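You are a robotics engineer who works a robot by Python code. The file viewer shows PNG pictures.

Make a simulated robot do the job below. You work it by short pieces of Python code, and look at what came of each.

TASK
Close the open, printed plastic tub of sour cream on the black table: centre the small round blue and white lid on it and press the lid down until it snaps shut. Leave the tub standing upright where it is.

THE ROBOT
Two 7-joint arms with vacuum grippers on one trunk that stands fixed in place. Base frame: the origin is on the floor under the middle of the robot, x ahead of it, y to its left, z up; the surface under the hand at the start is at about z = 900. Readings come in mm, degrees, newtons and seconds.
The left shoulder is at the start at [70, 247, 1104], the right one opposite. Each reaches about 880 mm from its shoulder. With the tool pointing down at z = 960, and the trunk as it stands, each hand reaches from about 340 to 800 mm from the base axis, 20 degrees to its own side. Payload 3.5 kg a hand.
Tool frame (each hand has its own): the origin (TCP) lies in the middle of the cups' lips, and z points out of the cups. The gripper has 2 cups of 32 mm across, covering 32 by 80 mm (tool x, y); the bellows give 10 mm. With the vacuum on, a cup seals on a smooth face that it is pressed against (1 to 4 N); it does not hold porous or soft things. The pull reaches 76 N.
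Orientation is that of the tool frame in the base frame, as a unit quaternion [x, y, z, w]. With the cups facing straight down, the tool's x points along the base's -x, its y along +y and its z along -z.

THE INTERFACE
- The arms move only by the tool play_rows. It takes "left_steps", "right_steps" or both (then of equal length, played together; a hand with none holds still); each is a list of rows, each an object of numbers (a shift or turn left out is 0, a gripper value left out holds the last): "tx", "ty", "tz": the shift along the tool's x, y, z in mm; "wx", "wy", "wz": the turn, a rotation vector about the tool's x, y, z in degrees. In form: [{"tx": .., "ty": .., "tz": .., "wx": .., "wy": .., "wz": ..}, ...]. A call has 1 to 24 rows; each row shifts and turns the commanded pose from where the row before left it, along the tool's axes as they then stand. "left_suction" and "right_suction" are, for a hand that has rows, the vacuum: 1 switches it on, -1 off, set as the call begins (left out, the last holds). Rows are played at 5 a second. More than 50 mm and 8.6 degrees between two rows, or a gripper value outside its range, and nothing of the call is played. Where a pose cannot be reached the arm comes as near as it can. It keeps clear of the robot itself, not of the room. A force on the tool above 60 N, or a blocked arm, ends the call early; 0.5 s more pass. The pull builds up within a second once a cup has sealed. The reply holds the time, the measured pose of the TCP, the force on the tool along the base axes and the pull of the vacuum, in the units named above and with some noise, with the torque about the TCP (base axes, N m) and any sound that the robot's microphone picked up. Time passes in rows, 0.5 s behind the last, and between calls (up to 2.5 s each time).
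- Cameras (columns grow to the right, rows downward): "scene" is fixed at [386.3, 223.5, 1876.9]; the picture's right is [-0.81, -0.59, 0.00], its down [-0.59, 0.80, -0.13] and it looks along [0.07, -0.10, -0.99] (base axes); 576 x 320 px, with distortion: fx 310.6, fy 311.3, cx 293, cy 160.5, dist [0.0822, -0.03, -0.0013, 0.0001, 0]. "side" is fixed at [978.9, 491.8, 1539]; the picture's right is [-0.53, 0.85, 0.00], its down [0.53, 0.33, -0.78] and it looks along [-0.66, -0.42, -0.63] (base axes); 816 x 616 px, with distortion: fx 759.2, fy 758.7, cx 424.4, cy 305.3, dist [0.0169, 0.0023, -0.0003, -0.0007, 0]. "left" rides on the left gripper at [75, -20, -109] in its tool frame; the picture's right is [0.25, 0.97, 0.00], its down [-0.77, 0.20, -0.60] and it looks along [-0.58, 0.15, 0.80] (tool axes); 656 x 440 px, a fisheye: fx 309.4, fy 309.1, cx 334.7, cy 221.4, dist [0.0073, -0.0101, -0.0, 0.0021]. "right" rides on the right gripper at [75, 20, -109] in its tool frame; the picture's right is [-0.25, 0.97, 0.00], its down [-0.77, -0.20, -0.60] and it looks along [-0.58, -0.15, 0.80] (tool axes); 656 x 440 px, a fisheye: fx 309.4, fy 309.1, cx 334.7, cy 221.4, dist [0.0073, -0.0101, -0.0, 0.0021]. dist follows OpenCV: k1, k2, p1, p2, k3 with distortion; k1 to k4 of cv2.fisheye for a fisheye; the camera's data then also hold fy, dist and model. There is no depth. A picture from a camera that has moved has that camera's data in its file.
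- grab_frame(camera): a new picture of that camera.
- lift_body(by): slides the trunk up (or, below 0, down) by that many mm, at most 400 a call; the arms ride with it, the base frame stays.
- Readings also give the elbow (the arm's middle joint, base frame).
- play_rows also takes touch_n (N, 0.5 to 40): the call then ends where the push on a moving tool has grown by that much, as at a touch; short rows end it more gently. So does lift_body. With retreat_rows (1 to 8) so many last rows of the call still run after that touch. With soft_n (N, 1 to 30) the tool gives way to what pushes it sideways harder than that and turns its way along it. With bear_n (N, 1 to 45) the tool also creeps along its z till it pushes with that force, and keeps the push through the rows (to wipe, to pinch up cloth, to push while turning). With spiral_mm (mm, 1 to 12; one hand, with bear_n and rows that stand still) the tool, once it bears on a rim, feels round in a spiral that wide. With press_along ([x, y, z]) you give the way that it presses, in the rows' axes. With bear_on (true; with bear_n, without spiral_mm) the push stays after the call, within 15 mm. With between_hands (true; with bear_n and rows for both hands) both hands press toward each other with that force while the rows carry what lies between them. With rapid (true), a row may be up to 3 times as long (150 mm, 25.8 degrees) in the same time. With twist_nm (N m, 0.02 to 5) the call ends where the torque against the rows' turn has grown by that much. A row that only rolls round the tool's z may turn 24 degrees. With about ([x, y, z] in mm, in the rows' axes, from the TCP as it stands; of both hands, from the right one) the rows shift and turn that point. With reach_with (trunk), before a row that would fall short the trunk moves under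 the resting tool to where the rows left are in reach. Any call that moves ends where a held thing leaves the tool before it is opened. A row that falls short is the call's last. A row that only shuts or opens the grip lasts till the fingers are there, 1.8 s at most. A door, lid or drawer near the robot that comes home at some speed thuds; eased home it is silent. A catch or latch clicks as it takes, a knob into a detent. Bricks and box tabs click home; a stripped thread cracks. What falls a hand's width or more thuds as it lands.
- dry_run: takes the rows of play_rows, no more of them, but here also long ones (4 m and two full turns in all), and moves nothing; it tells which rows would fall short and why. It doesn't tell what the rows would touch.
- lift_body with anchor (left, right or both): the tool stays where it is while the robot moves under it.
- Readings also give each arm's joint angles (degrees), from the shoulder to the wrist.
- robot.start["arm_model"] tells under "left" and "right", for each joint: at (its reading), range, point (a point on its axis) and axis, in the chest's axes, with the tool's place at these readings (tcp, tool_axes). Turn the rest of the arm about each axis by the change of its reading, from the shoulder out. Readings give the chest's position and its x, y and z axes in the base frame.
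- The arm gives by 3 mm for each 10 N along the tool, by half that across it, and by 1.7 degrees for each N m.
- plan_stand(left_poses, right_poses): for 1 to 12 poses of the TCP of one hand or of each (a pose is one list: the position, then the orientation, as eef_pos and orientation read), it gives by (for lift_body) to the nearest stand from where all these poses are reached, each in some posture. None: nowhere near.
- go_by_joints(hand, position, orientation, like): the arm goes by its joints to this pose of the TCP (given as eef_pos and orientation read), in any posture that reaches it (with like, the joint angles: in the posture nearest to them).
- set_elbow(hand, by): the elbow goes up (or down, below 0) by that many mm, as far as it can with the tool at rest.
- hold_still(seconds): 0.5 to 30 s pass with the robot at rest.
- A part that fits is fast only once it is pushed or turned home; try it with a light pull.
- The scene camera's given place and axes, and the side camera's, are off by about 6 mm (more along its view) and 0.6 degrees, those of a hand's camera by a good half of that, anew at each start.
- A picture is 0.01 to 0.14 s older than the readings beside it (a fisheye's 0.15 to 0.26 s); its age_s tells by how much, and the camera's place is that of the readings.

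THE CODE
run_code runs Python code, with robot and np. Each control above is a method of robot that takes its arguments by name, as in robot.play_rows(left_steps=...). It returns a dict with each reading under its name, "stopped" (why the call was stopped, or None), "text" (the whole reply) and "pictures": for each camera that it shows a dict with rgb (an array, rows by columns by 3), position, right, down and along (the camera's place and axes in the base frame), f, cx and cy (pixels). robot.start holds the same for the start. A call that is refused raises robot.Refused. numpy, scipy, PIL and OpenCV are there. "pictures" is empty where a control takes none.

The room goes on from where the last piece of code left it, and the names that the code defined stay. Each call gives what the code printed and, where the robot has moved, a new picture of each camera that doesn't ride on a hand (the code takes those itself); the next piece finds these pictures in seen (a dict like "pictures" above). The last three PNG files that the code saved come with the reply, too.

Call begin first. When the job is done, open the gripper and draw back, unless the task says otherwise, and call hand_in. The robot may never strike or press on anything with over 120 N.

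Request:
begin()

```text
The code runs in /workdir/runs/start0.
time_s: 0.0
left_eef_pos: [558.0, 258.1, 1190.3]
left_orientation: [-0.001, 1.0, 0.0, 0.0]
left_wrist_force: [-0.2, 0.1, -0.3]
left_moment: [-0.02, 0.0, 0.03]
left_pull: 0.0
left_joint angles: [156.0, 5.0, 14.1, 78.3, 43.9, -75.3, -31.9]
left_elbow: [240.6, 270.8, 1418.4]
right_eef_pos: [483.9, -174.6, 1159.3]
right_orientation: [0.0, 1.0, 0.001, 0.0]
right_wrist_force: [0.1, 0.3, 0.0]
right_moment: [-0.01, 0.0, -0.02]
right_pull: 0.0
right_joint angles: [162.2, 10.5, 32.1, 98.7, 45.3, -64.3, -13.4]
right_elbow: [204.9, -297.8, 1430.4]
trunk travel left (down, up): [-600.0, 240.0]
chest position: [0.4, -1.0, 1104.3]
chest axes: [[1.0, 0.0004, -0.0001], [-0.0004, 1.0, 0.0], [0.0001, 0.0, 1.0]]
at 0 s; pictures: scene, side
```

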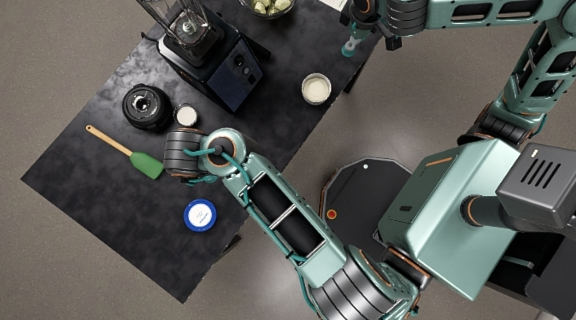

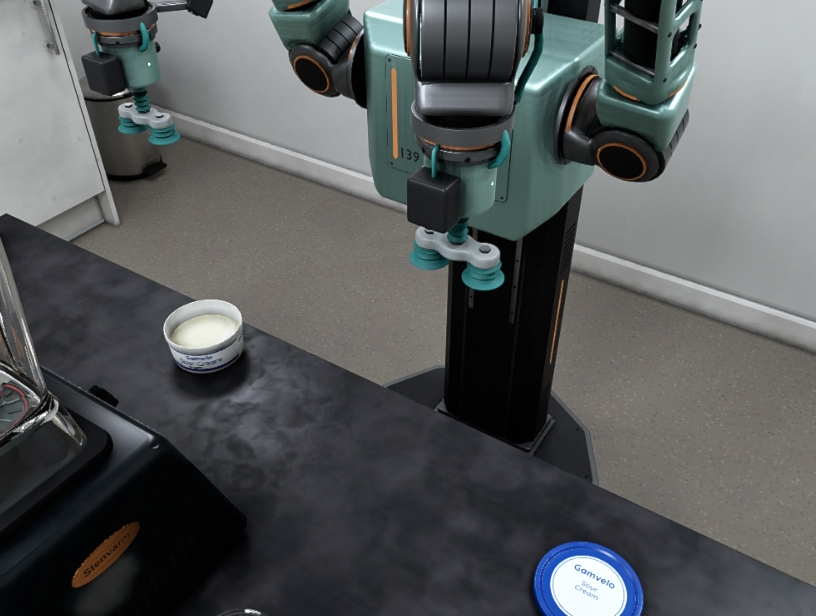

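```python
import cv2, numpy as np
from PIL import Image
print(robot.start.keys())
P={}
for c in ['scene','side','left','right']:
    r=robot.grab_frame(camera=c)
    p=r['pictures'][c]; P[c]=p
    print(c,{k:v for k,v in p.items() if k!='rgb'})
def save(p,name,s=1,crop=None):
    im=p['rgb'] if isinstance(p,dict) else p
    if crop is not None:
        im=im[crop[1]:crop[3],crop[0]:crop[2]]
    im=cv2.resize(im,None,fx=s,fy=s,interpolation=cv2.INTER_CUBIC)
    Image.fromarray(im).save(name)
save(P['scene'],'scene.png',2.5)
save(P['left'],'left.png',2)
save(P['right'],'right.png',2)
print(robot.start['arm_model'])
```

```text
dict_keys(['stopped', 'text', 'time_s', 'left_eef_pos', 'left_orientation', 'left_wrist_force', 'left_moment', 'left_pull', 'left_joint angles', 'left_elbow', 'right_eef_pos', 'right_orientation', 'right_wrist_force', 'right_moment', 'right_pull', 'right_joint angles', 'right_elbow', 'trunk travel left (down, up)', 'chest position', 'chest axes', 'pictures', 'arm_model'])
scene {'position': array([ 386.3,  223.5, 1876.9]), 'right': array([-0.8061, -0.5918,  0.    ]), 'down': array([-0.5871,  0.7996, -0.1262]), 'along': array([ 0.0747, -0.1017, -0.992 ]), 'f': 310.6, 'cx': 293.0, 'cy': 160.5, 'fy': 311.3, 'dist': array([ 0.0822, -0.03  , -0.0013,  0.0001,  0.    ]), 'model': 'radial', 'age_s': 0.071}
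side {'position': array([ 978.9,  491.8, 1539. ]), 'right': array([-0.5322,  0.8466,  0.    ]), 'down': array([ 0.5295,  0.3329, -0.7802]), 'along': array([-0.6606, -0.4152, -0.6255]), 'f': 759.2, 'cx': 424.4, 'cy': 305.3, 'fy': 758.7, 'dist': array([ 0.0169,  0.0023, -0.0003, -0.0007,  0.    ]), 'model': 'radial', 'age_s': 0.066}
left {'position': array([ 484.3,  238.2, 1299.9]), 'right': array([-0.2527,  0.9676,  0.0018]), 'down': array([0.7711, 0.2002, 0.6044]), 'along': array([ 0.5843,  0.1541, -0.7967]), 'f': 309.4, 'cx': 334.7, 'cy': 221.4, 'fy': 309.1, 'dist': array([ 0.0073, -0.0101, -0.    ,  0.0021]), 'model': 'fisheye', 'age_s': 0.191}
right {'position': array([ 408.1, -156.3, 1268.7]), 'right': array([0.2532, 0.9674, 0.0015]), 'down': array([ 0.7704, -0.2026,  0.6045]), 'along': array([ 0.5851, -0.1519, -0.7966]), 'f': 309.4, 'cx': 334.7, 'cy': 221.4, 'fy': 309.1, 'dist': array([ 0.0073, -0.0101, -0.    ,  0.0021]), 'model': 'fisheye', 'age_s': 0.192}
{'left': {'at': [156.02, 4.98, 14.15, 78.35, 43.92, -75.27, -31.86], 'range': [[-66.0, 170.0], [-23.0, 147.0], [-147.0, 147.0], [2.0, 144.0], [-84.0, 84.0], [-115.0, 115.0], [-172.0, 172.0]], 'point': [[69.8, 174.2, 0.1], [69.8, 246.7, 0.1], [113.2, 256.0, 97.6], [242.3, 270.2, 313.6], [494.3, 217.8, 296.8], [558.1, 257.4, 277.1], [558.1, 257.5, 222.1]], 'axis': [[0.0, -1.0, 0.0], [-0.9137, 0.0, 0.4063], [-0.4048, -0.0869, -0.9103], [0.1891, 0.966, -0.1763], [0.2158, 0.1343, 0.9672], [0.5282, -0.8491, 0.0], [-0.0001, 0.0, 1.0]], 'slides': [False, False, False, False, False, False, False], 'tcp': [558.1, 257.5, 87.1], 'tool_axes': [[-1.0, -0.0004, -0.0001], [-0.0004, 1.0, 0.0], [0.0001, 0.0, -1.0]]}, 'right': {'at': [162.24, 10.55, 32.14, 98.67, 45.28, -64.26, -13.41], 'range': [[-66.0, 170.0], [-23.0, 147.0], [-147.0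, 147.0], [2.0, 144.0], [-84.0, 84.0], [-115.0, 115.0], [-172.0, 172.0]], 'point': [[69.8, -174.2, 0.1], [69.8, -246.7, 0.1], [102.0, -266.3, 100.4], [202.9, -295.8, 329.4], [416.1, -159.6, 279.4], [484.2, -175.7, 245.6], [484.2, -175.7, 190.6]], 'axis': [[0.0, -1.0, 0.0], [0.9524, 0.0, -0.3049], [0.2998, -0.183, 0.9363], [-0.4594, 0.8324, 0.3098], [-0.4224, 0.1021, -0.9006], [-0.232, -0.9727, -0.0015], [0.0001, 0.0015, -1.0]], 'slides': [False, False, False, False, False, False, False], 'tcp': [484.2, -175.5, 55.6], 'tool_axes': [[-1.0, 0.0, -0.0001], [0.0, 1.0, 0.0015], [0.0001, 0.0015, -1.0]]}}
at 0 s; pictures: scene.png, left.png, right.png
```

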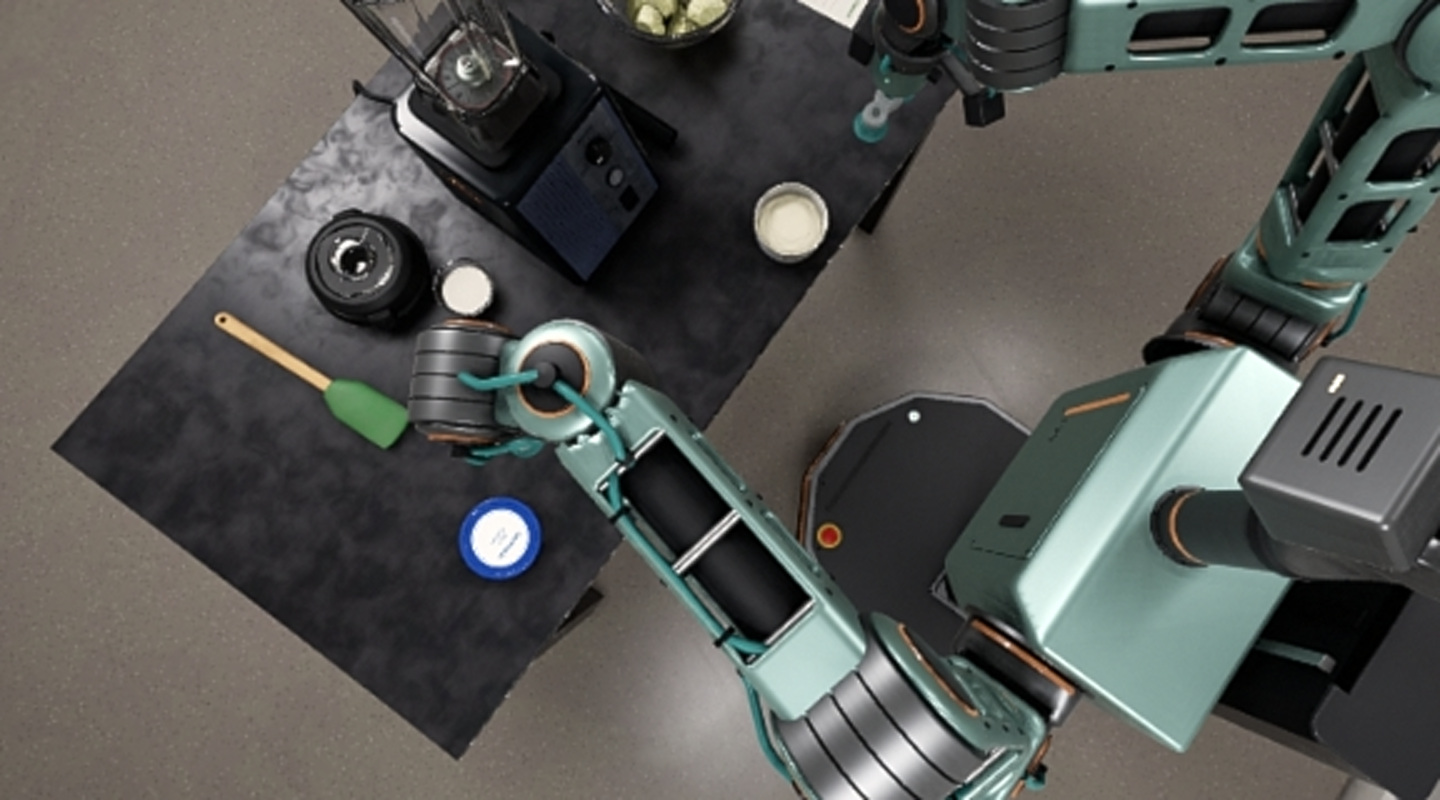

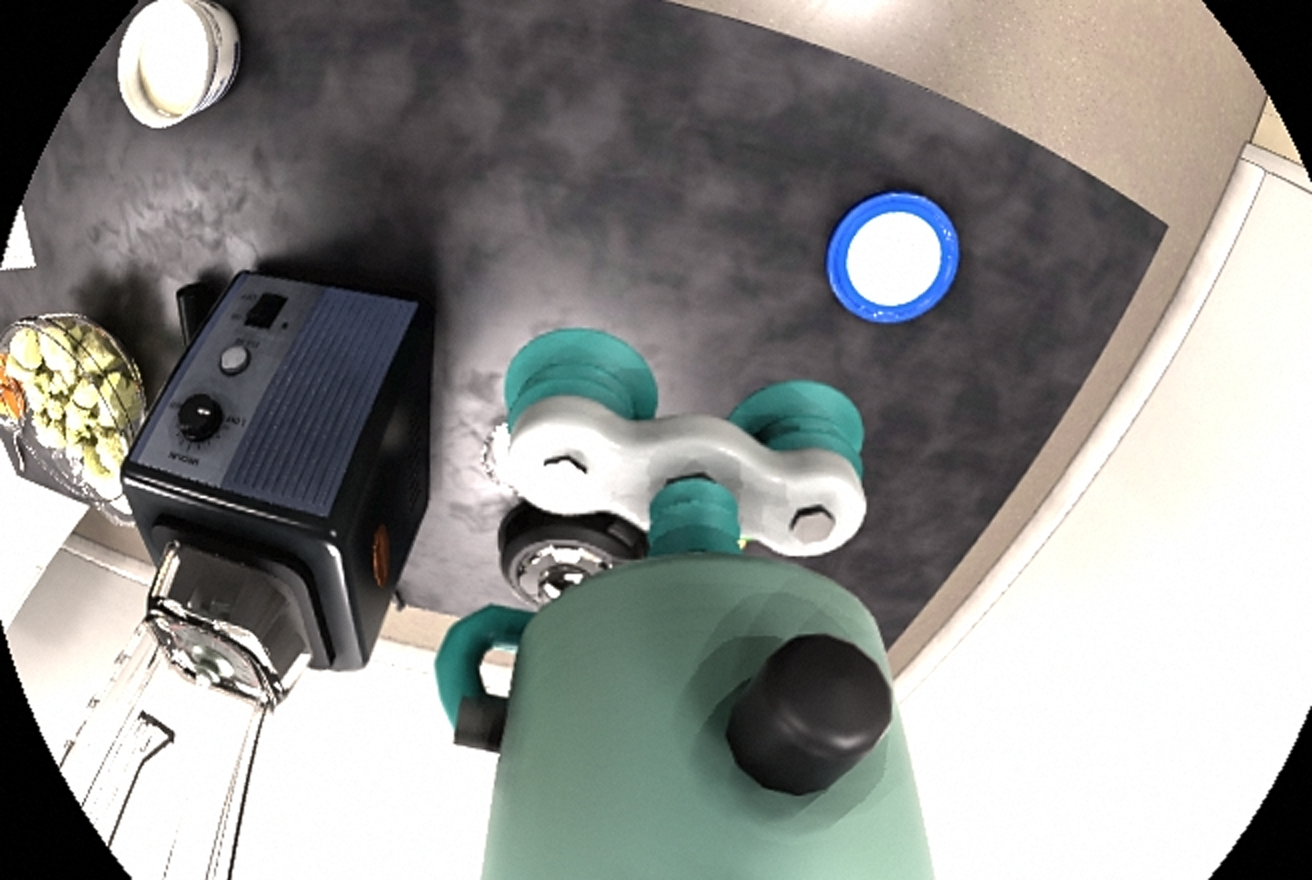

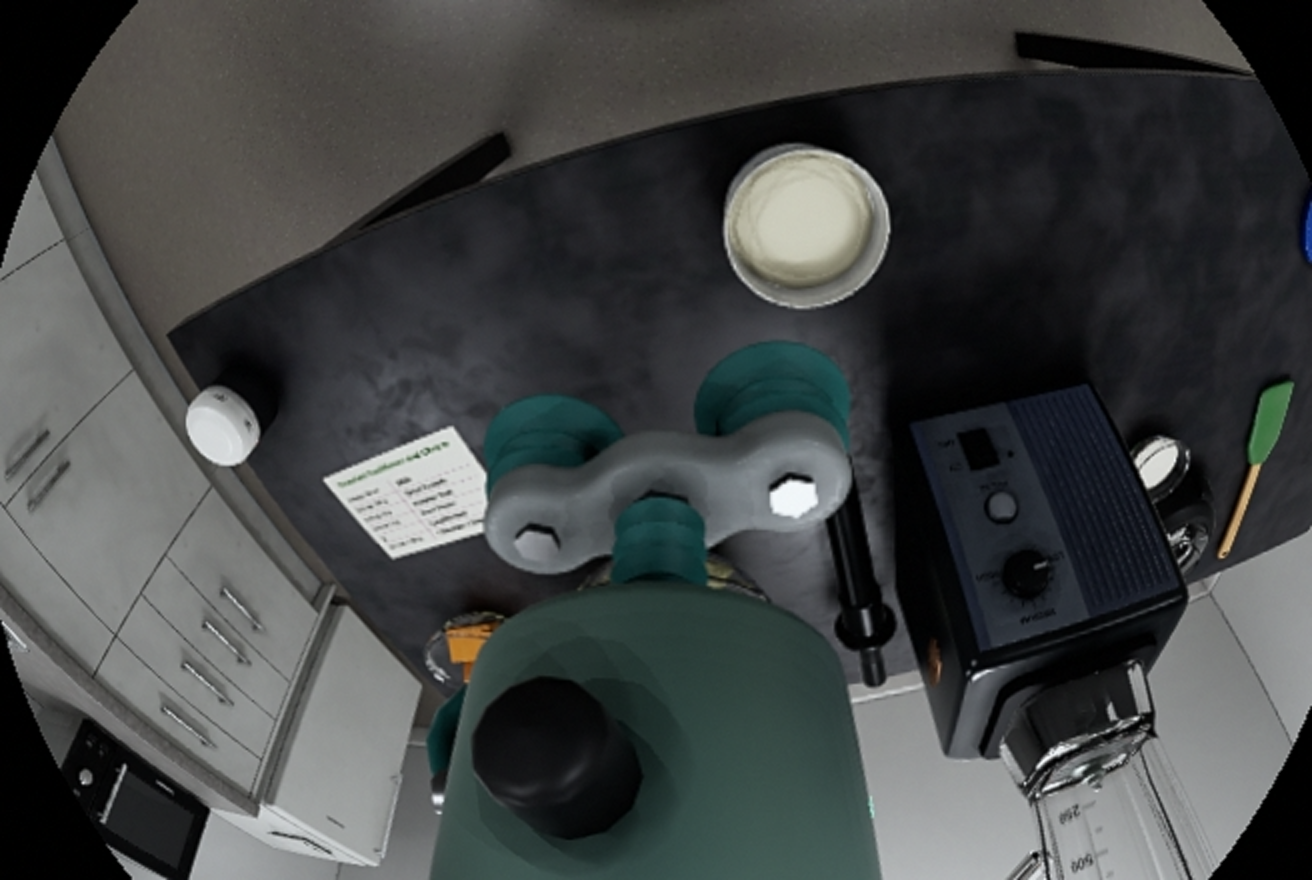

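```python
from scipy.spatial.transform import Rotation as Rot
from scipy.optimize import least_squares
def KD(p):
    return np.array([[p['f'],0,p['cx']],[0,p['fy'],p['cy']],[0,0,1.]]), np.array(p['dist'],float)
def Rc(p):
    R=np.array([p['right'],p['down'],p['along']]).T
    U,_,V=np.linalg.svd(R); return U@V
def rays(p,uv):
    K,D=KD(p); uv=np.array(uv,float).reshape(-1,1,2)
    if p['model']=='fisheye':
        x=(uv[:,0,0]-K[0,2])/K[0,0]; y=(uv[:,0,1]-K[1,2])/K[1,1]
        td=np.hypot(x,y); t=td.copy()
        for i in range(20):
            t=td/(1+D[0]*t**2+D[1]*t**4+D[2]*t**6+D[3]*t**8)
        s=np.sin(t)/np.maximum(td,1e-9)
        d=np.c_[x*s,y*s,np.cos(t)]
    else:
        n=cv2.undistortPoints(uv,K,D).reshape(-1,2)
        d=np.c_[n,np.ones(len(n))]
    d=d@Rc(p).T
    return d/np.linalg.norm(d,axis=1,keepdims=True)
def proj(p,X):
    K,D=KD(p); X=np.array(X,float).reshape(-1,3)
    c=(X-p['position'])@Rc(p)
    if p['model']=='fisheye':
        r=np.hypot(c[:,0],c[:,1]); t=np.arctan2(r,c[:,2])
        td=t*(1+D[0]*t**2+D[1]*t**4+D[2]*t**6+D[3]*t**8)
        s=td/np.maximum(r,1e-9)
        return np.c_[c[:,0]*s*K[0,0]+K[0,2],c[:,1]*s*K[1,1]+K[1,2]]
    return cv2.projectPoints(c,np.zeros(3),np.zeros(3),K,D)[0].reshape(-1,2)
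def onz(p,uv,z):
    d=rays(p,uv); t=(z-p['position'][2])/d[:,2]
    return p['position']+d*t[:,None]
def tri(obs):
    A=np.zeros((3,3));b=np.zeros(3)
    for p,uv in obs:
        d=rays(p,uv)[0]; M=np.eye(3)-np.outer(d,d); A+=M; b+=M@p['position']
    X=np.linalg.solve(A,b)
    return X,[np.round(proj(p,X)[0]-uv,1) for p,uv in obs]
print('lid',tri([(P['scene'],(200,215)),(P['side'],(588,585)),(P['left'],(446.5,128.5))]))
print('tub',tri([(P['scene'],(316.4,88.5)),(P['side'],(203,325)),(P['left'],(83,30)),(P['right'],(403,113.5))]))
save(P['side'],'a.png',6,(140,280,270,390))
save(P['side'],'b.png',6,(520,520,660,616))
save(P['right'],'c.png',7,(345,55,465,170))
```

```text
lid (array([581.7760106 , 420.08317687, 916.50010144]), [array([ 2.4, -0.3]), array([4.5, 1. ]), array([-0.8,  4.5])])
tub (array([ 526.31089814, -104.18627058,  939.32072112]), [array([ 2.6, -0.6]), array([3.7, 4.9]), array([-2.8,  2.8]), array([3.7, 1.1])])
at 0 s; pictures: a.png, b.png, c.png
```

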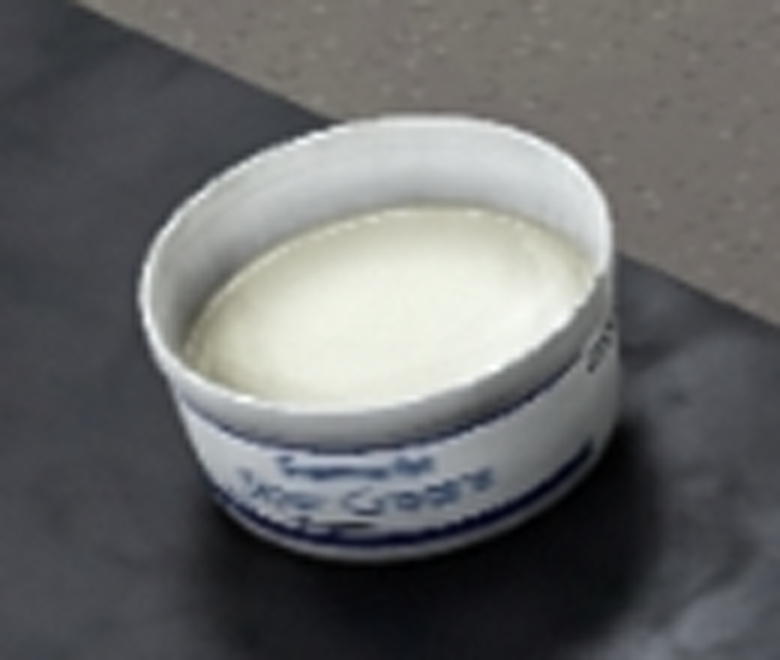

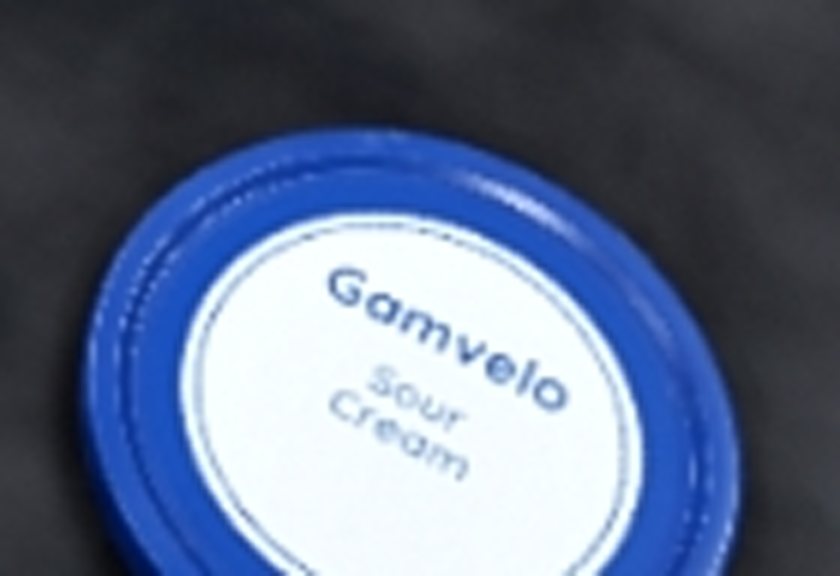

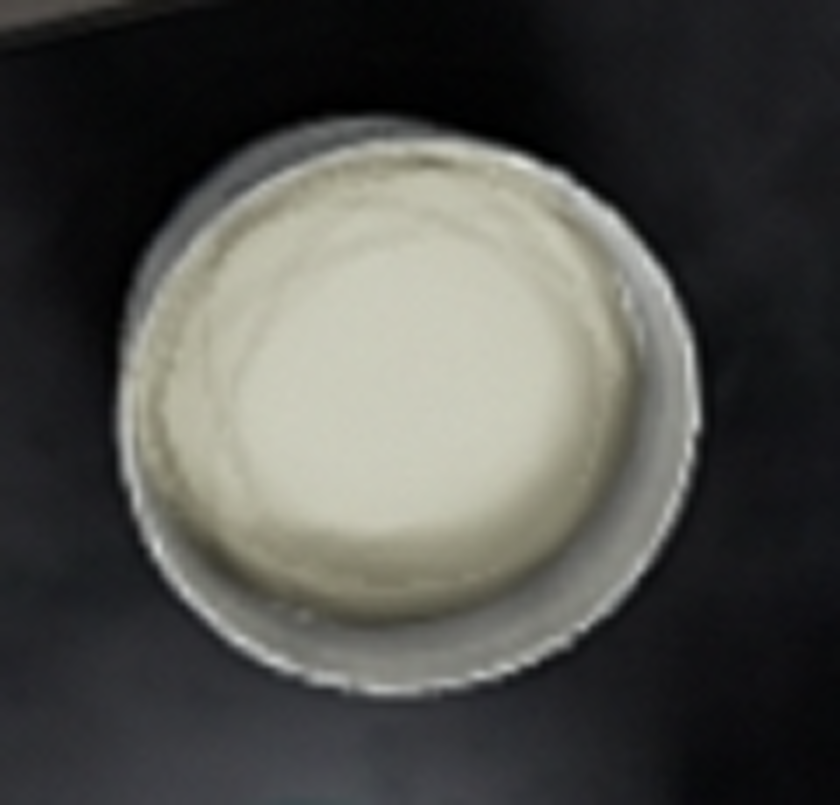

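```python
for n,uv,z in [('blender front corners',[(587/2.5,281/2.5),(660/2.5,185/2.5)],930),('table edge',[(458/2.5,758/2.5),(950/2.5,100/2.5)],905),('glass',[(465/2.5,288/2.5)],950)]:
    print(n,onz(P['scene'],uv,z).round())
print('jar', tri([(P['scene'],(470/2.5,68/2.5)),(P['left'],(208/2,660/2)),(P['right'],(1090/2,765/2))]))
S={'r':robot.start}
def upd(r):
    S['r']=r; return r
def pose(h,r=None):
    r=r or S['r']
    return np.array(r[h+'_eef_pos'],float), Rot.from_quat(r[h+'_orientation'])
DOWN=Rot.from_quat([0,1,0,0])
def yawR(a): return Rot.from_euler('z',a,degrees=True)*DOWN
def mkrows(p0,R0,p1,R1,step=30,astep=6,nmin=1):
    p1=np.array(p1,float)
    rv=(R0.inv()*R1).as_rotvec()
    n=int(max(nmin,np.ceil(np.linalg.norm(p1-p0)/step),np.ceil(np.degrees(np.linalg.norm(rv))/astep)))
    rows=[];R=R0
    for i in range(n):
        d=R.inv().apply((p1-p0)/n); w=np.degrees(rv)/n
        rows.append(dict(tx=float(d[0]),ty=float(d[1]),tz=float(d[2]),wx=float(w[0]),wy=float(w[1]),wz=float(w[2])))
        R=R*Rot.from_rotvec(rv/n)
    return rows
def brief(r,h):
    p,R=pose(h,r)
    e=(R*DOWN.inv()).as_rotvec(degrees=True)
    print(h,'t',r['time_s'],'pos',p,'rot',e.round(2),'F',r[h+'_wrist_force'],'M',r[h+'_moment'],'pull',r[h+'_pull'],'stop',r['stopped'])
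def move(h,p1,R1=None,step=30,astep=6,nmin=1,quiet=False,**kw):
    p0,R0=pose(h)
    if R1 is None: R1=R0
    rows=mkrows(p0,R0,p1,R1,step,astep,nmin)
    for i in range(0,len(rows),24):
        r=upd(robot.play_rows(**{h+'_steps':rows[i:i+24]},**kw))
        if r['stopped']: break
    if not quiet: brief(r,h)
    return r
def grab(c):
    r=robot.grab_frame(camera=c); p=dict(r['pictures'][c])
    if c in('left','right'):
        rr=r if (c+'_eef_pos') in r else S['r']
        p['tcp'],p['R']=pose(c,rr)
    return p
print(robot.plan_stand(left_poses=[[582,420,910,0,1,0,0],[526,-104,940,0,1,0,0],[526,-104,1080,0,1,0,0]]))
r=move('left',[582,420,1100],DOWN)
print(r['text'])
L=[]
upd(robot.hold_still(seconds=0.5))
L.append(grab('left')); save(L[-1],'left.png',2)
```

```text
blender front corners [[693. 112. 930.]
 [694. -41. 930.]]
table edge [[ 470.  652.  905.]
 [ 465. -362.  905.]]
glass [[799. 209. 950.]]
jar (array([ 840.20629384,   33.05184802, 1147.68293435]), [array([ 1.5, -0.6]), array([1.6, 3.5]), array([ 0.1, -1.9])])
{'stopped': None, 'text': 'by: 100.0', 'by': 100.0, 'pictures': {}}
left t 2.0 pos [ 581.6  420.1 1102. ] rot [-0.11  0.    0.11] F [0.0, -0.5, -0.1] M [0.02, 0.02, -0.02] pull 0.0 stop None
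time_s: 2.0
left_eef_pos: [581.6, 420.1, 1102.0]
left_orientation: [-0.001, 1.0, -0.001, 0.0]
left_wrist_force: [0.0, -0.5, -0.1]
left_moment: [0.02, 0.02, -0.02]
left_pull: 0.0
left_joint angles: [147.8, 16.3, -0.1, 76.1, 36.1, -66.5, -42.7]
left_elbow: [280.0, 345.0, 1379.5]
right_eef_pos: [484.0, -174.9, 1159.2]
right_orientation: [0.0, 1.0, 0.001, 0.0]
right_wrist_force: [0.1, -0.7, -0.3]
right_moment: [-0.01, -0.01, -0.02]
right_pull: 0.0
right_joint angles: [162.2, 10.5, 32.1, 98.6, 45.3, -64.3, -13.4]
right_elbow: [204.9, -297.8, 1430.4]
left joints allow a turn about the tool's z of: [210.0, -240.0]
trunk travel left (down, up): [-600.0, 240.0]
chest position: [0.3, -1.2, 1104.3]
chest axes: [[1.0, 0.0, -0.0001], [0.0, 1.0, 0.0002], [0.0001, -0.0002, 1.0]]
at 3 s; pictures: scene, side, left.png
```

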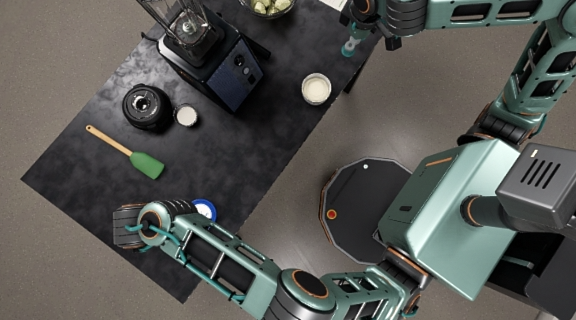

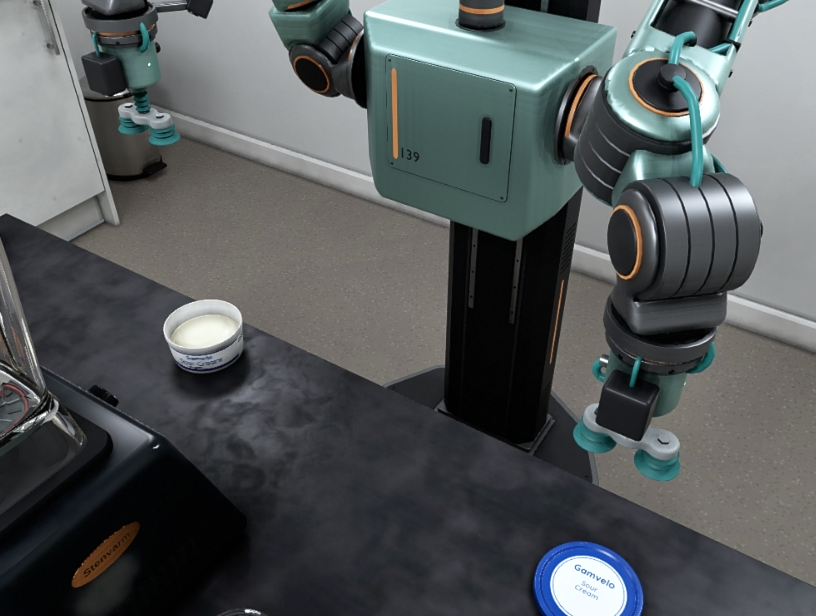

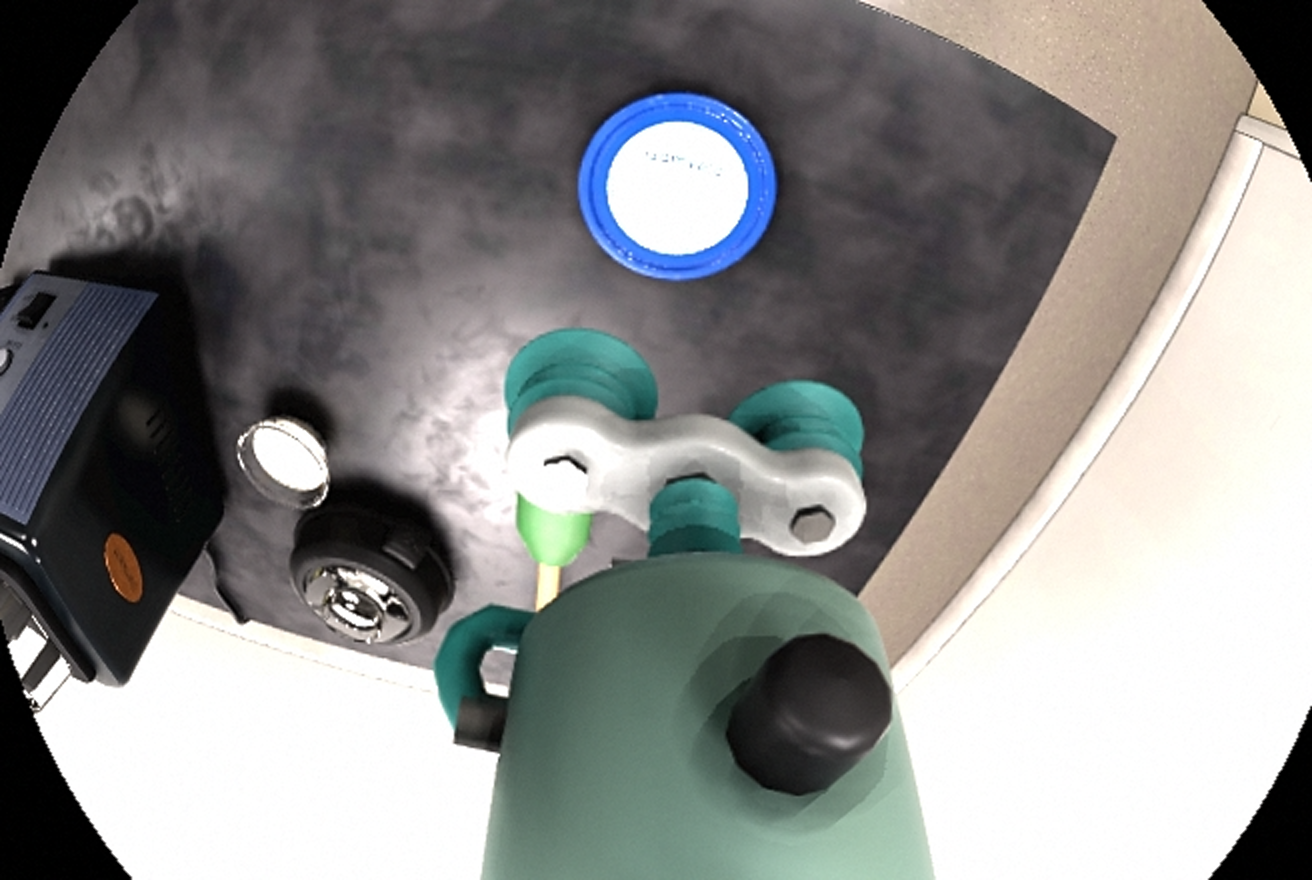

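```python
r=upd(robot.lift_body(by=100)); brief(r,'left'); brief(r,'right')
views=[([585,420,1030],0),([585,420,1030],60),([585,420,1030],120),([585,420,1030],170),([600,420,1030],-60+120),([585,420,1030],-60),([585,420,1030],-120),([630,420,980],0),([630,460,1010],0),([630,370,1010],0)]
views=[([585,420,1030],0),([585,420,1030],60),([585,420,1030],120),([585,420,1030],-60),([585,420,1030],-120),([625,420,980],0),([610,470,1010],0),([610,360,1010],0)]
for p,a in views:
    p0,R0=pose('left')
    cur=(R0*DOWN.inv()).as_rotvec(degrees=True)[2]
    if abs(a-cur)>150: move('left',p,yawR((a+cur)/2),astep=8,quiet=True)
    r=move('left',p,yawR(a),astep=8,quiet=True)
    r=upd(robot.hold_still(seconds=0.7)); brief(r,'left')
    L.append(grab('left'))
def mosaic(ps,name,cols=3):
    ims=[p['rgb'] if isinstance(p,dict) else p for p in ps]
    while len(ims)%cols: ims.append(np.zeros_like(ims[0]))
    Image.fromarray(np.vstack([np.hstack(ims[i:i+cols]) for i in range(0,len(ims),cols)])).save(name)
mosaic(L,'m.png')
```

```text
left t 4.3 pos [ 582.4  420.7 1201.7] rot [0.   0.   0.11] F [-0.4, 0.2, -0.1] M [0.0, 0.03, -0.04] pull 0.1 stop None
right t 4.3 pos [ 485.4 -175.3 1259.6] rot [0.11 0.11 0.  ] F [0.1, 0.0, -0.1] M [-0.01, 0.03, 0.0] pull 0.1 stop None
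left t 6.7 pos [ 587.5  418.  1031.6] rot [0.   0.   0.11] F [0.3, 0.9, 0.1] M [0.04, 0.02, 0.0] pull 0.1 stop None
left t 9.5 pos [ 581.9  421.2 1030.4] rot [-0.12  0.   59.59] F [-1.2, 1.0, -0.4] M [0.01, 0.0, 0.0] pull 0.0 stop None
left t 12.1 pos [ 585.   421.1 1029.1] rot [  0.28  -0.   120.  ] F [-1.3, -0.2, -0.3] M [0.02, -0.03, 0.01] pull 0.0 stop None
left t 18.5 pos [ 585.3  419.8 1029.8] rot [ -0.12  -0.12 -60.  ] F [-0.8, 0.0, -0.5] M [0.0, 0.01, -0.01] pull 0.2 stop None
left t 21.2 pos [ 585.2  420.1 1029.9] rot [   0.14    0.   -120.  ] F [-0.4, -1.3, 0.7] M [0.01, 0.02, 0.04] pull 0.0 stop None
left t 25.3 pos [625.7 420.1 978.9] rot [ 0.11 -0.11  0.  ] F [1.3, -0.2, -0.4] M [0.01, 0.03, -0.01] pull 0.0 stop None
left t 27.0 pos [ 610.5  469.6 1009.2] rot [-0.11  0.23  0.  ] F [0.6, 0.2, 0.1] M [0.02, -0.01, -0.01] pull 0.0 stop None
left t 29.0 pos [ 608.2  360.1 1011.1] rot [ 0.34 -0.23  0.11] F [0.1, -1.0, -0.8] M [-0.01, -0.02, 0.03] pull 0.0 stop None
at 29 s; pictures: scene, side, m.png
```

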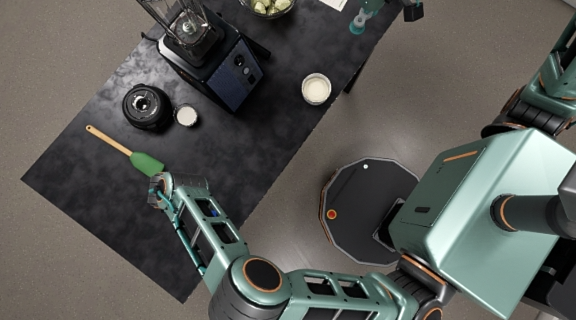

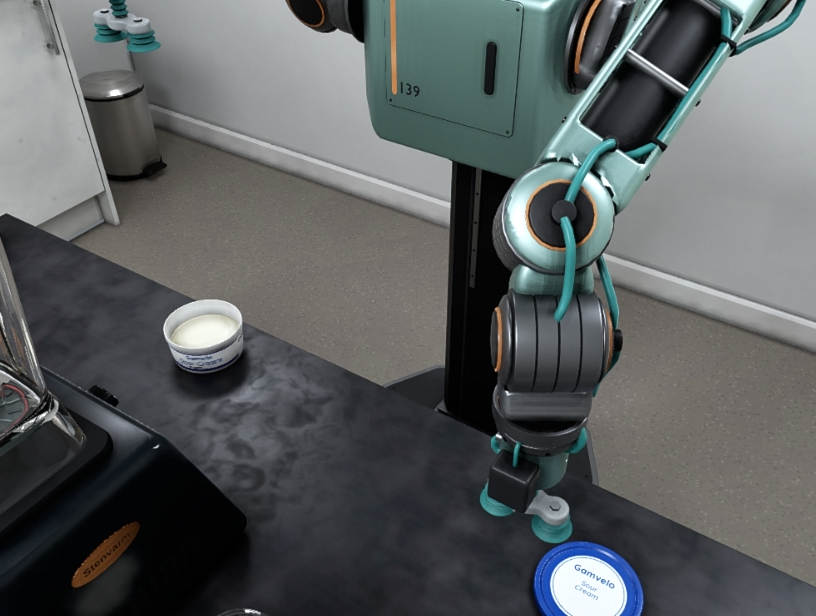

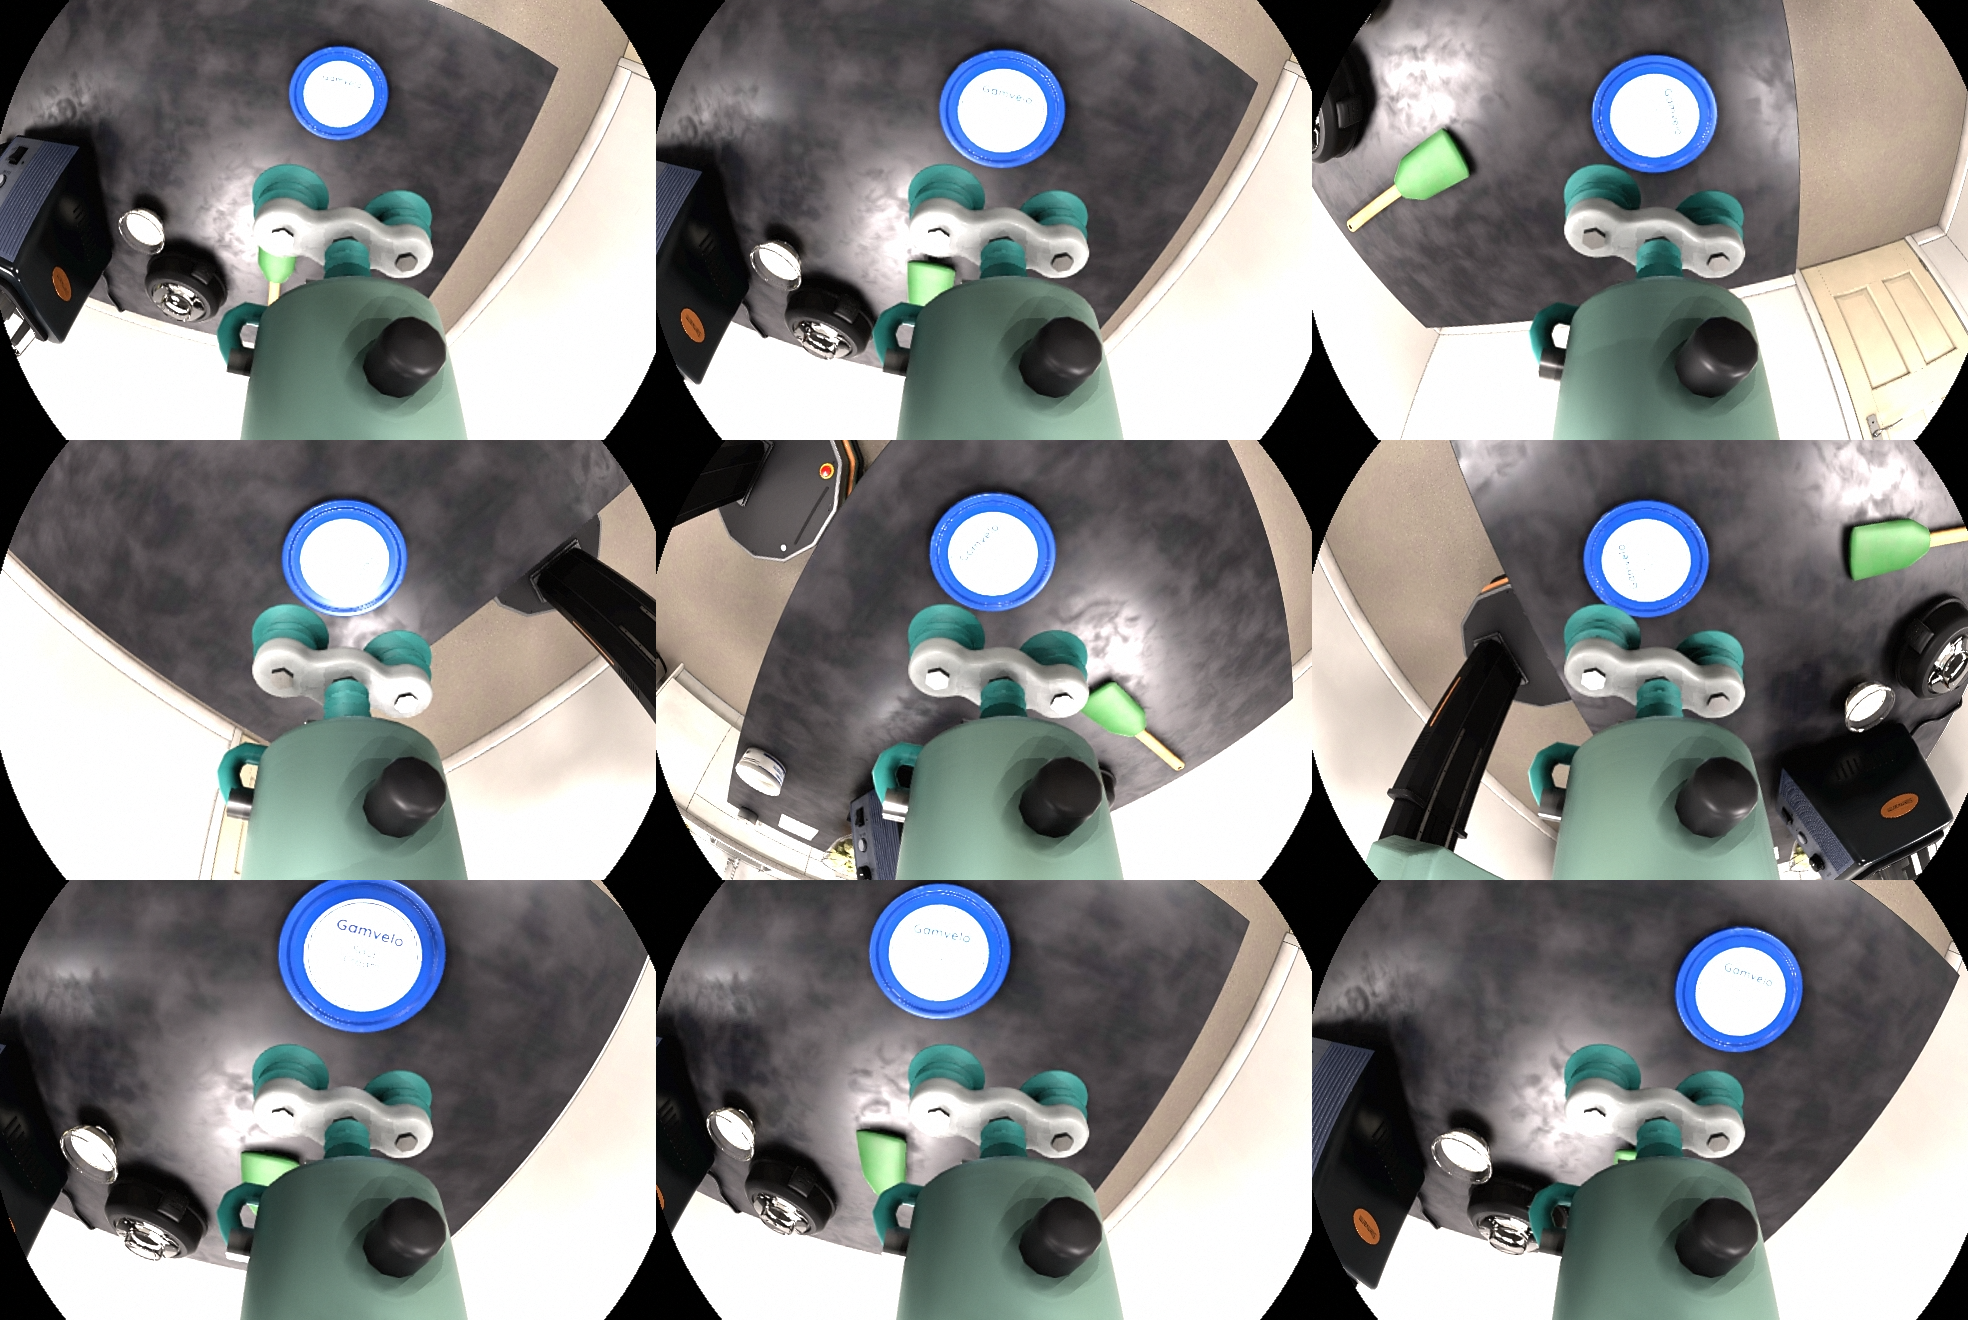

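```python
from scipy import ndimage as ndi
def lid_edges(p):
    im=p['rgb'].astype(float)
    bl=im[...,2]-im[...,0]
    m=(bl>70)
    lab,n=ndi.label(m); 
    sz=ndi.sum(m,lab,range(1,n+1)); k=np.argmax(sz)+1
    mm=ndi.binary_fill_holes(lab==k)
    wh=mm&(im[...,0]>200)
    lab,n=ndi.label(wh); sz=ndi.sum(wh,lab,range(1,n+1)); wh=ndi.binary_fill_holes(lab==np.argmax(sz)+1)
    cy,cx=ndi.center_of_mass(wh)
    inner=[];outer=[]
    for a in np.linspace(0,2*np.pi,90,endpoint=False):
        t=np.arange(0,120,0.1); x=cx+t*np.cos(a); y=cy+t*np.sin(a)
        w=ndi.map_coordinates(wh.astype(float),[y,x],order=1); i0=np.argmax(w<0.5)
        red=ndi.map_coordinates(im[...,0],[y,x],order=1)
        seg=red[i0-25:i0+40]; th=(255+seg[-10:].mean())/2
        j=np.where(seg>th)[0]
        if len(j): inner.append((x[i0-25+j[-1]],y[i0-25+j[-1]]))
        o=ndi.map_coordinates(mm.astype(float),[y,x],order=1); i1=np.argmax(o<0.5)
        if y[i1]>3 and i1>i0+50:
            b=ndi.map_coordinates(im[...,2],[y,x],order=1); seg=b[i1-30:i1+35]
            th=(seg[:10].mean()+seg[-10:].mean())/2; j=np.where(seg>th)[0]
            if len(j) and seg[:10].mean()-seg[-10:].mean()>50: outer.append((x[i1-30+j[-1]],y[i1-30+j[-1]]))
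    return np.array(inner),np.array(outer)
E=[lid_edges(p) for p in L]
def corr(p,c):
    # c: 3 shift (cam axes), 3 rot deg (cam axes)
    q=dict(p); R=Rc(p)
    q['position']=p['position']+R@c[:3]
    R2=R@Rot.from_rotvec(c[3:6],degrees=True).as_matrix()
    q['right'],q['down'],q['along']=R2.T
    return q
def res(x):
    out=[]
    for p,(i,o) in zip(L,E):
        q=corr(p,x[:6])
        X=onz(q,i,x[8]); out.append((np.hypot(X[:,0]-x[6],X[:,1]-x[7])-x[9])/0.5/np.sqrt(len(i)/6))
    out.append(x[:3]/2.5); out.append(x[3:6]/0.35)
    return np.concatenate(out)
s=least_squares(res,[0,0,0,0,0,0,582,420,910,35]); print(s.x.round(2)); 
print(np.sqrt(np.diag(np.linalg.inv(s.jac.T@s.jac))).round(2))
CL=s.x[:6].copy()
def circfit(X):
    A=np.c_[2*X[:,0],2*X[:,1],np.ones(len(X))]; b=(X[:,:2]**2).sum(1)
    c=np.linalg.lstsq(A,b,rcond=None)[0]; r=np.sqrt(c[2]+c[0]**2+c[1]**2)
    return np.array([c[0],c[1],r,np.std(np.hypot(X[:,0]-c[0],X[:,1]-c[1]))])
for p,(i,o) in zip(L,E):
    q=corr(p,CL); print(circfit(onz(q,i,s.x[8])).round(2),circfit(onz(q,o,s.x[8])).round(2), (p['R'].inv().apply(p['position']-p['tcp'])).round(1))
save(L[6],'a.png',6,(270,0,455,160))
```

```text
code5:18: RuntimeWarning: Mean of empty slice.
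  seg=red[i0-25:i0+40]; th=(255+seg[-10:].mean())/2
numpy/_core/_methods.py:144: RuntimeWarning: invalid value encountered in scalar divide
  ret = ret.dtype.type(ret / rcount)
[-6.1000e+00 -7.3000e-01 -1.2200e+00 -4.9000e-01  4.4000e-01  4.8000e-01
  5.7991e+02  4.2004e+02  9.0948e+02  3.4420e+01]
[0.65 1.6  2.02 0.14 0.15 0.17 0.15 0.15 2.57 0.13]
[5.8046e+02 4.1914e+02 3.4610e+01 1.1000e-01] [5.8051e+02 4.1911e+02 4.8780e+01 1.1000e-01] [  73.   -20.1 -109.7]
[5.7859e+02 4.2030e+02 3.4470e+01 1.0000e-01] [5.7860e+02 4.2031e+02 4.8740e+01 1.2000e-01] [  76.3  -20.1 -108.7]
[5.8017e+02 4.1982e+02 3.4380e+01 1.1000e-01] [5.8018e+02 4.1989e+02 4.8570e+01 1.2000e-01] [  73.4  -20.  -108. ]
numpy/_core/_methods.py:222: RuntimeWarning: Degrees of freedom <= 0 for slice
  ret = _var(a, axis=axis, dtype=dtype, out=out, ddof=ddof,
numpy/_core/_methods.py:180: RuntimeWarning: invalid value encountered in divide
  arrmean = um.true_divide(arrmean, div, out=arrmean,
numpy/_core/_methods.py:214: RuntimeWarning: invalid value encountered in scalar divide
  ret = ret.dtype.type(ret / rcount)
[ 0.  0.  0. nan] [5.8384e+02 4.1828e+02 4.8330e+01 1.7000e-01] [  75.7  -20.5 -108.3]
[5.7917e+02 4.1960e+02 3.4400e+01 9.0000e-02] [5.7916e+02 4.1949e+02 4.8630e+01 1.3000e-01] [  74.2  -21.3 -108. ]
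[5.8032e+02 4.1987e+02 3.4370e+01 1.0000e-01] [579.82 419.27  48.91   1.59] [  74.3  -19.6 -107.5]
[5.8062e+02 4.1973e+02 3.4230e+01 8.0000e-02] [5.8065e+02 4.1979e+02 4.8550e+01 1.1000e-01] [  74.2  -20.9 -108.6]
[5.8026e+02 4.2080e+02 3.4300e+01 6.0000e-02] [5.8028e+02 4.2069e+02 4.8520e+01 7.0000e-02] [  74.7  -19.1 -110.1]
[5.7972e+02 4.2108e+02 3.4600e+01 1.2000e-01] [5.7978e+02 4.2127e+02 4.8970e+01 1.5000e-01] [  73.9  -18.4 -109. ]
at 29 s; pictures: a.png
```

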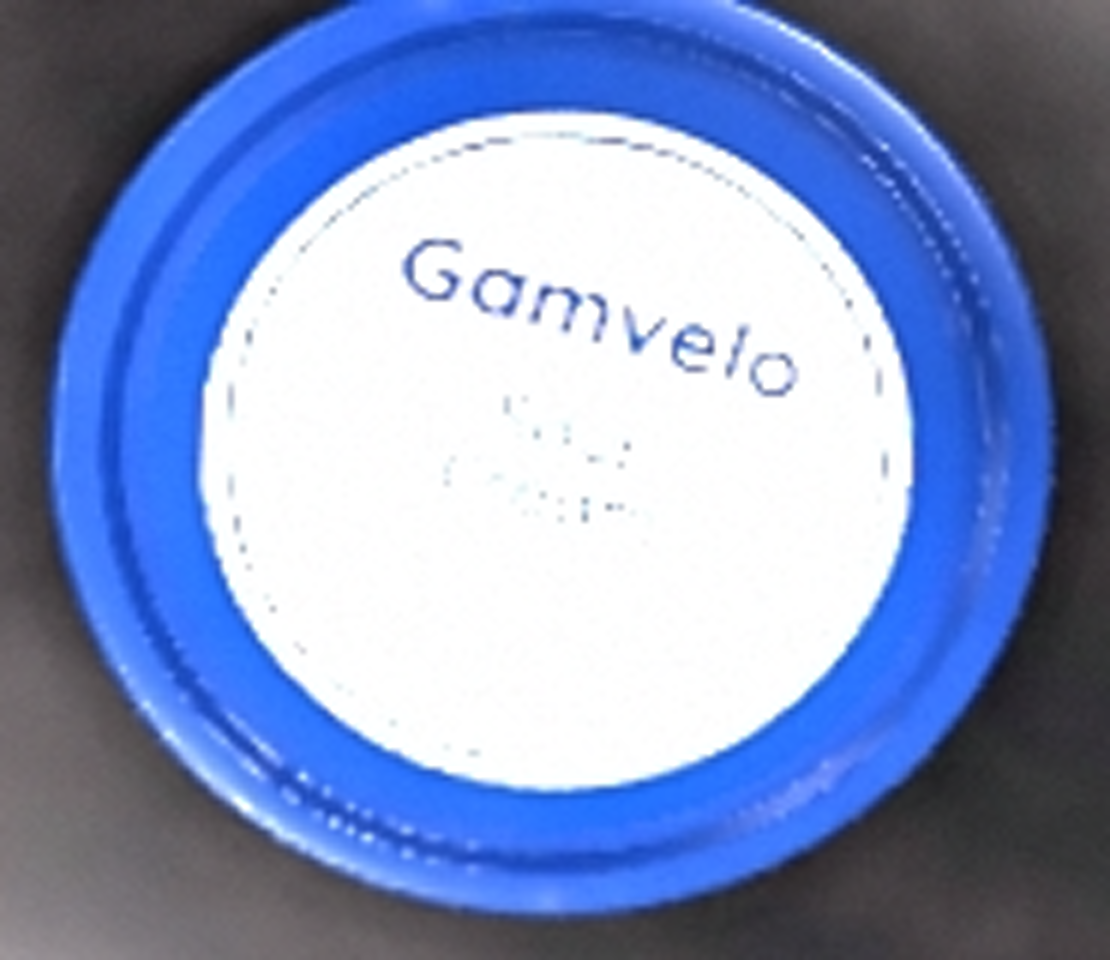

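```python
np.set_printoptions(suppress=True,linewidth=150)
r=robot.grab_frame(camera='left'); print(r.keys(), r['text'])
def lid_outer(p,c0=None):
    im=p['rgb'].astype(float)
    m=(im[...,2]-im[...,0]>70)&(im[...,2]-im[...,1]>40)
    lab,n=ndi.label(m); sz=ndi.sum(m,lab,range(1,n+1)); mm=lab==np.argmax(sz)+1
    hull=cv2.convexHull(np.argwhere(mm)[:,::-1].astype(np.int32)); H=np.zeros(m.shape,np.uint8); cv2.fillConvexPoly(H,hull,1)
    cy,cx=ndi.center_of_mass(H)
    out=[]
    for a in np.linspace(0,2*np.pi,90,endpoint=False):
        t=np.arange(0,170,0.1); x=cx+t*np.cos(a); y=cy+t*np.sin(a)
        o=ndi.map_coordinates(H.astype(float),[y,x],order=1); i1=np.argmax(o<0.5)
        if y[i1]>4 and i1>50:
            b=ndi.map_coordinates(im[...,2],[y,x],order=1); seg=b[i1-30:i1+35]
            th=(seg[:10].mean()+seg[-10:].mean())/2; j=np.where(seg>th)[0]
            if len(j) and seg[:10].mean()-seg[-10:].mean()>90: out.append((x[i1-30+j[-1]],y[i1-30+j[-1]]))
    return np.array(out)
O=[lid_outer(p) for p in L]
def res(x):
    out=[]
    for p,o in zip(L,O):
        q=corr(p,x[:6])
        X=onz(q,o,x[8]); out.append((np.hypot(X[:,0]-x[6],X[:,1]-x[7])-x[9])/0.5/np.sqrt(len(o)/4))
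    out.append(x[:3]/2.5); out.append(x[3:6]/0.35)
    return np.concatenate(out)
s=least_squares(res,[0,0,0,0,0,0,582,420,910,48]); print(s.x.round(2)); CL=s.x[:6].copy()
for p,o in zip(L,O):
    q=corr(p,CL); print(len(o),circfit(onz(q,o,s.x[8])).round(2), circfit(onz(p,o,s.x[8])).round(2))
def circ(c,r,n=90):
    a=np.linspace(0,2*np.pi,n,endpoint=False); return np.array(c)+np.c_[r*np.cos(a),r*np.sin(a),0*a]
def overlay(p,sets,name,s=4,crop=None):
    im=p['rgb']; crop=crop or (0,0,im.shape[1],im.shape[0])
    im=cv2.resize(im[crop[1]:crop[3],crop[0]:crop[2]],None,fx=s,fy=s,interpolation=cv2.INTER_CUBIC).copy()
    for uv,col in sets:
        for u,v in uv:
            cv2.circle(im,(int(round((u-crop[0]+.5)*s-.5)),int(round((v-crop[1]+.5)*s-.5))),1,col,-1)
    Image.fromarray(im).save(name)
p=L[7]
cups=np.vstack([circ([0,24,0],16),circ([0,-24,0],16)]); W=p['tcp']+p['R'].apply(cups)
overlay(p,[(proj(p,W),(255,0,0)),(proj(corr(p,CL),W),(255,255,0))],'a.png',6,(240,150,450,290))
```

```text
dict_keys(['stopped', 'text', 'taken', 'pictures']) taken
[ -5.48   0.14   0.    -0.36   0.39   0.24 580.62 419.93 909.59  48.58]
90 [581.08 419.04  48.66   0.1 ] [578.21 421.35  48.53   0.1 ]
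90 [579.2  420.44  48.58   0.11] [576.57 423.37  48.4    0.1 ]
90 [580.35 420.48  48.4    0.12] [576.47 419.71  48.22   0.09]
75 [582.74 419.09  48.38   0.13] [581.47 415.35  48.21   0.14]
90 [579.62 419.04  48.47   0.13] [580.89 422.79  48.3    0.12]
82 [580.15 419.01  48.5    0.14] [584.04 419.81  48.32   0.13]
74 [581.44 420.02  48.36   0.11] [579.12 423.44  48.2    0.09]
83 [581.16 421.01  48.41   0.06] [578.74 424.21  48.41   0.08]
90 [580.28 421.13  48.74   0.14] [577.74 423.92  48.39   0.1 ]
at 29 s; pictures: a.png
```

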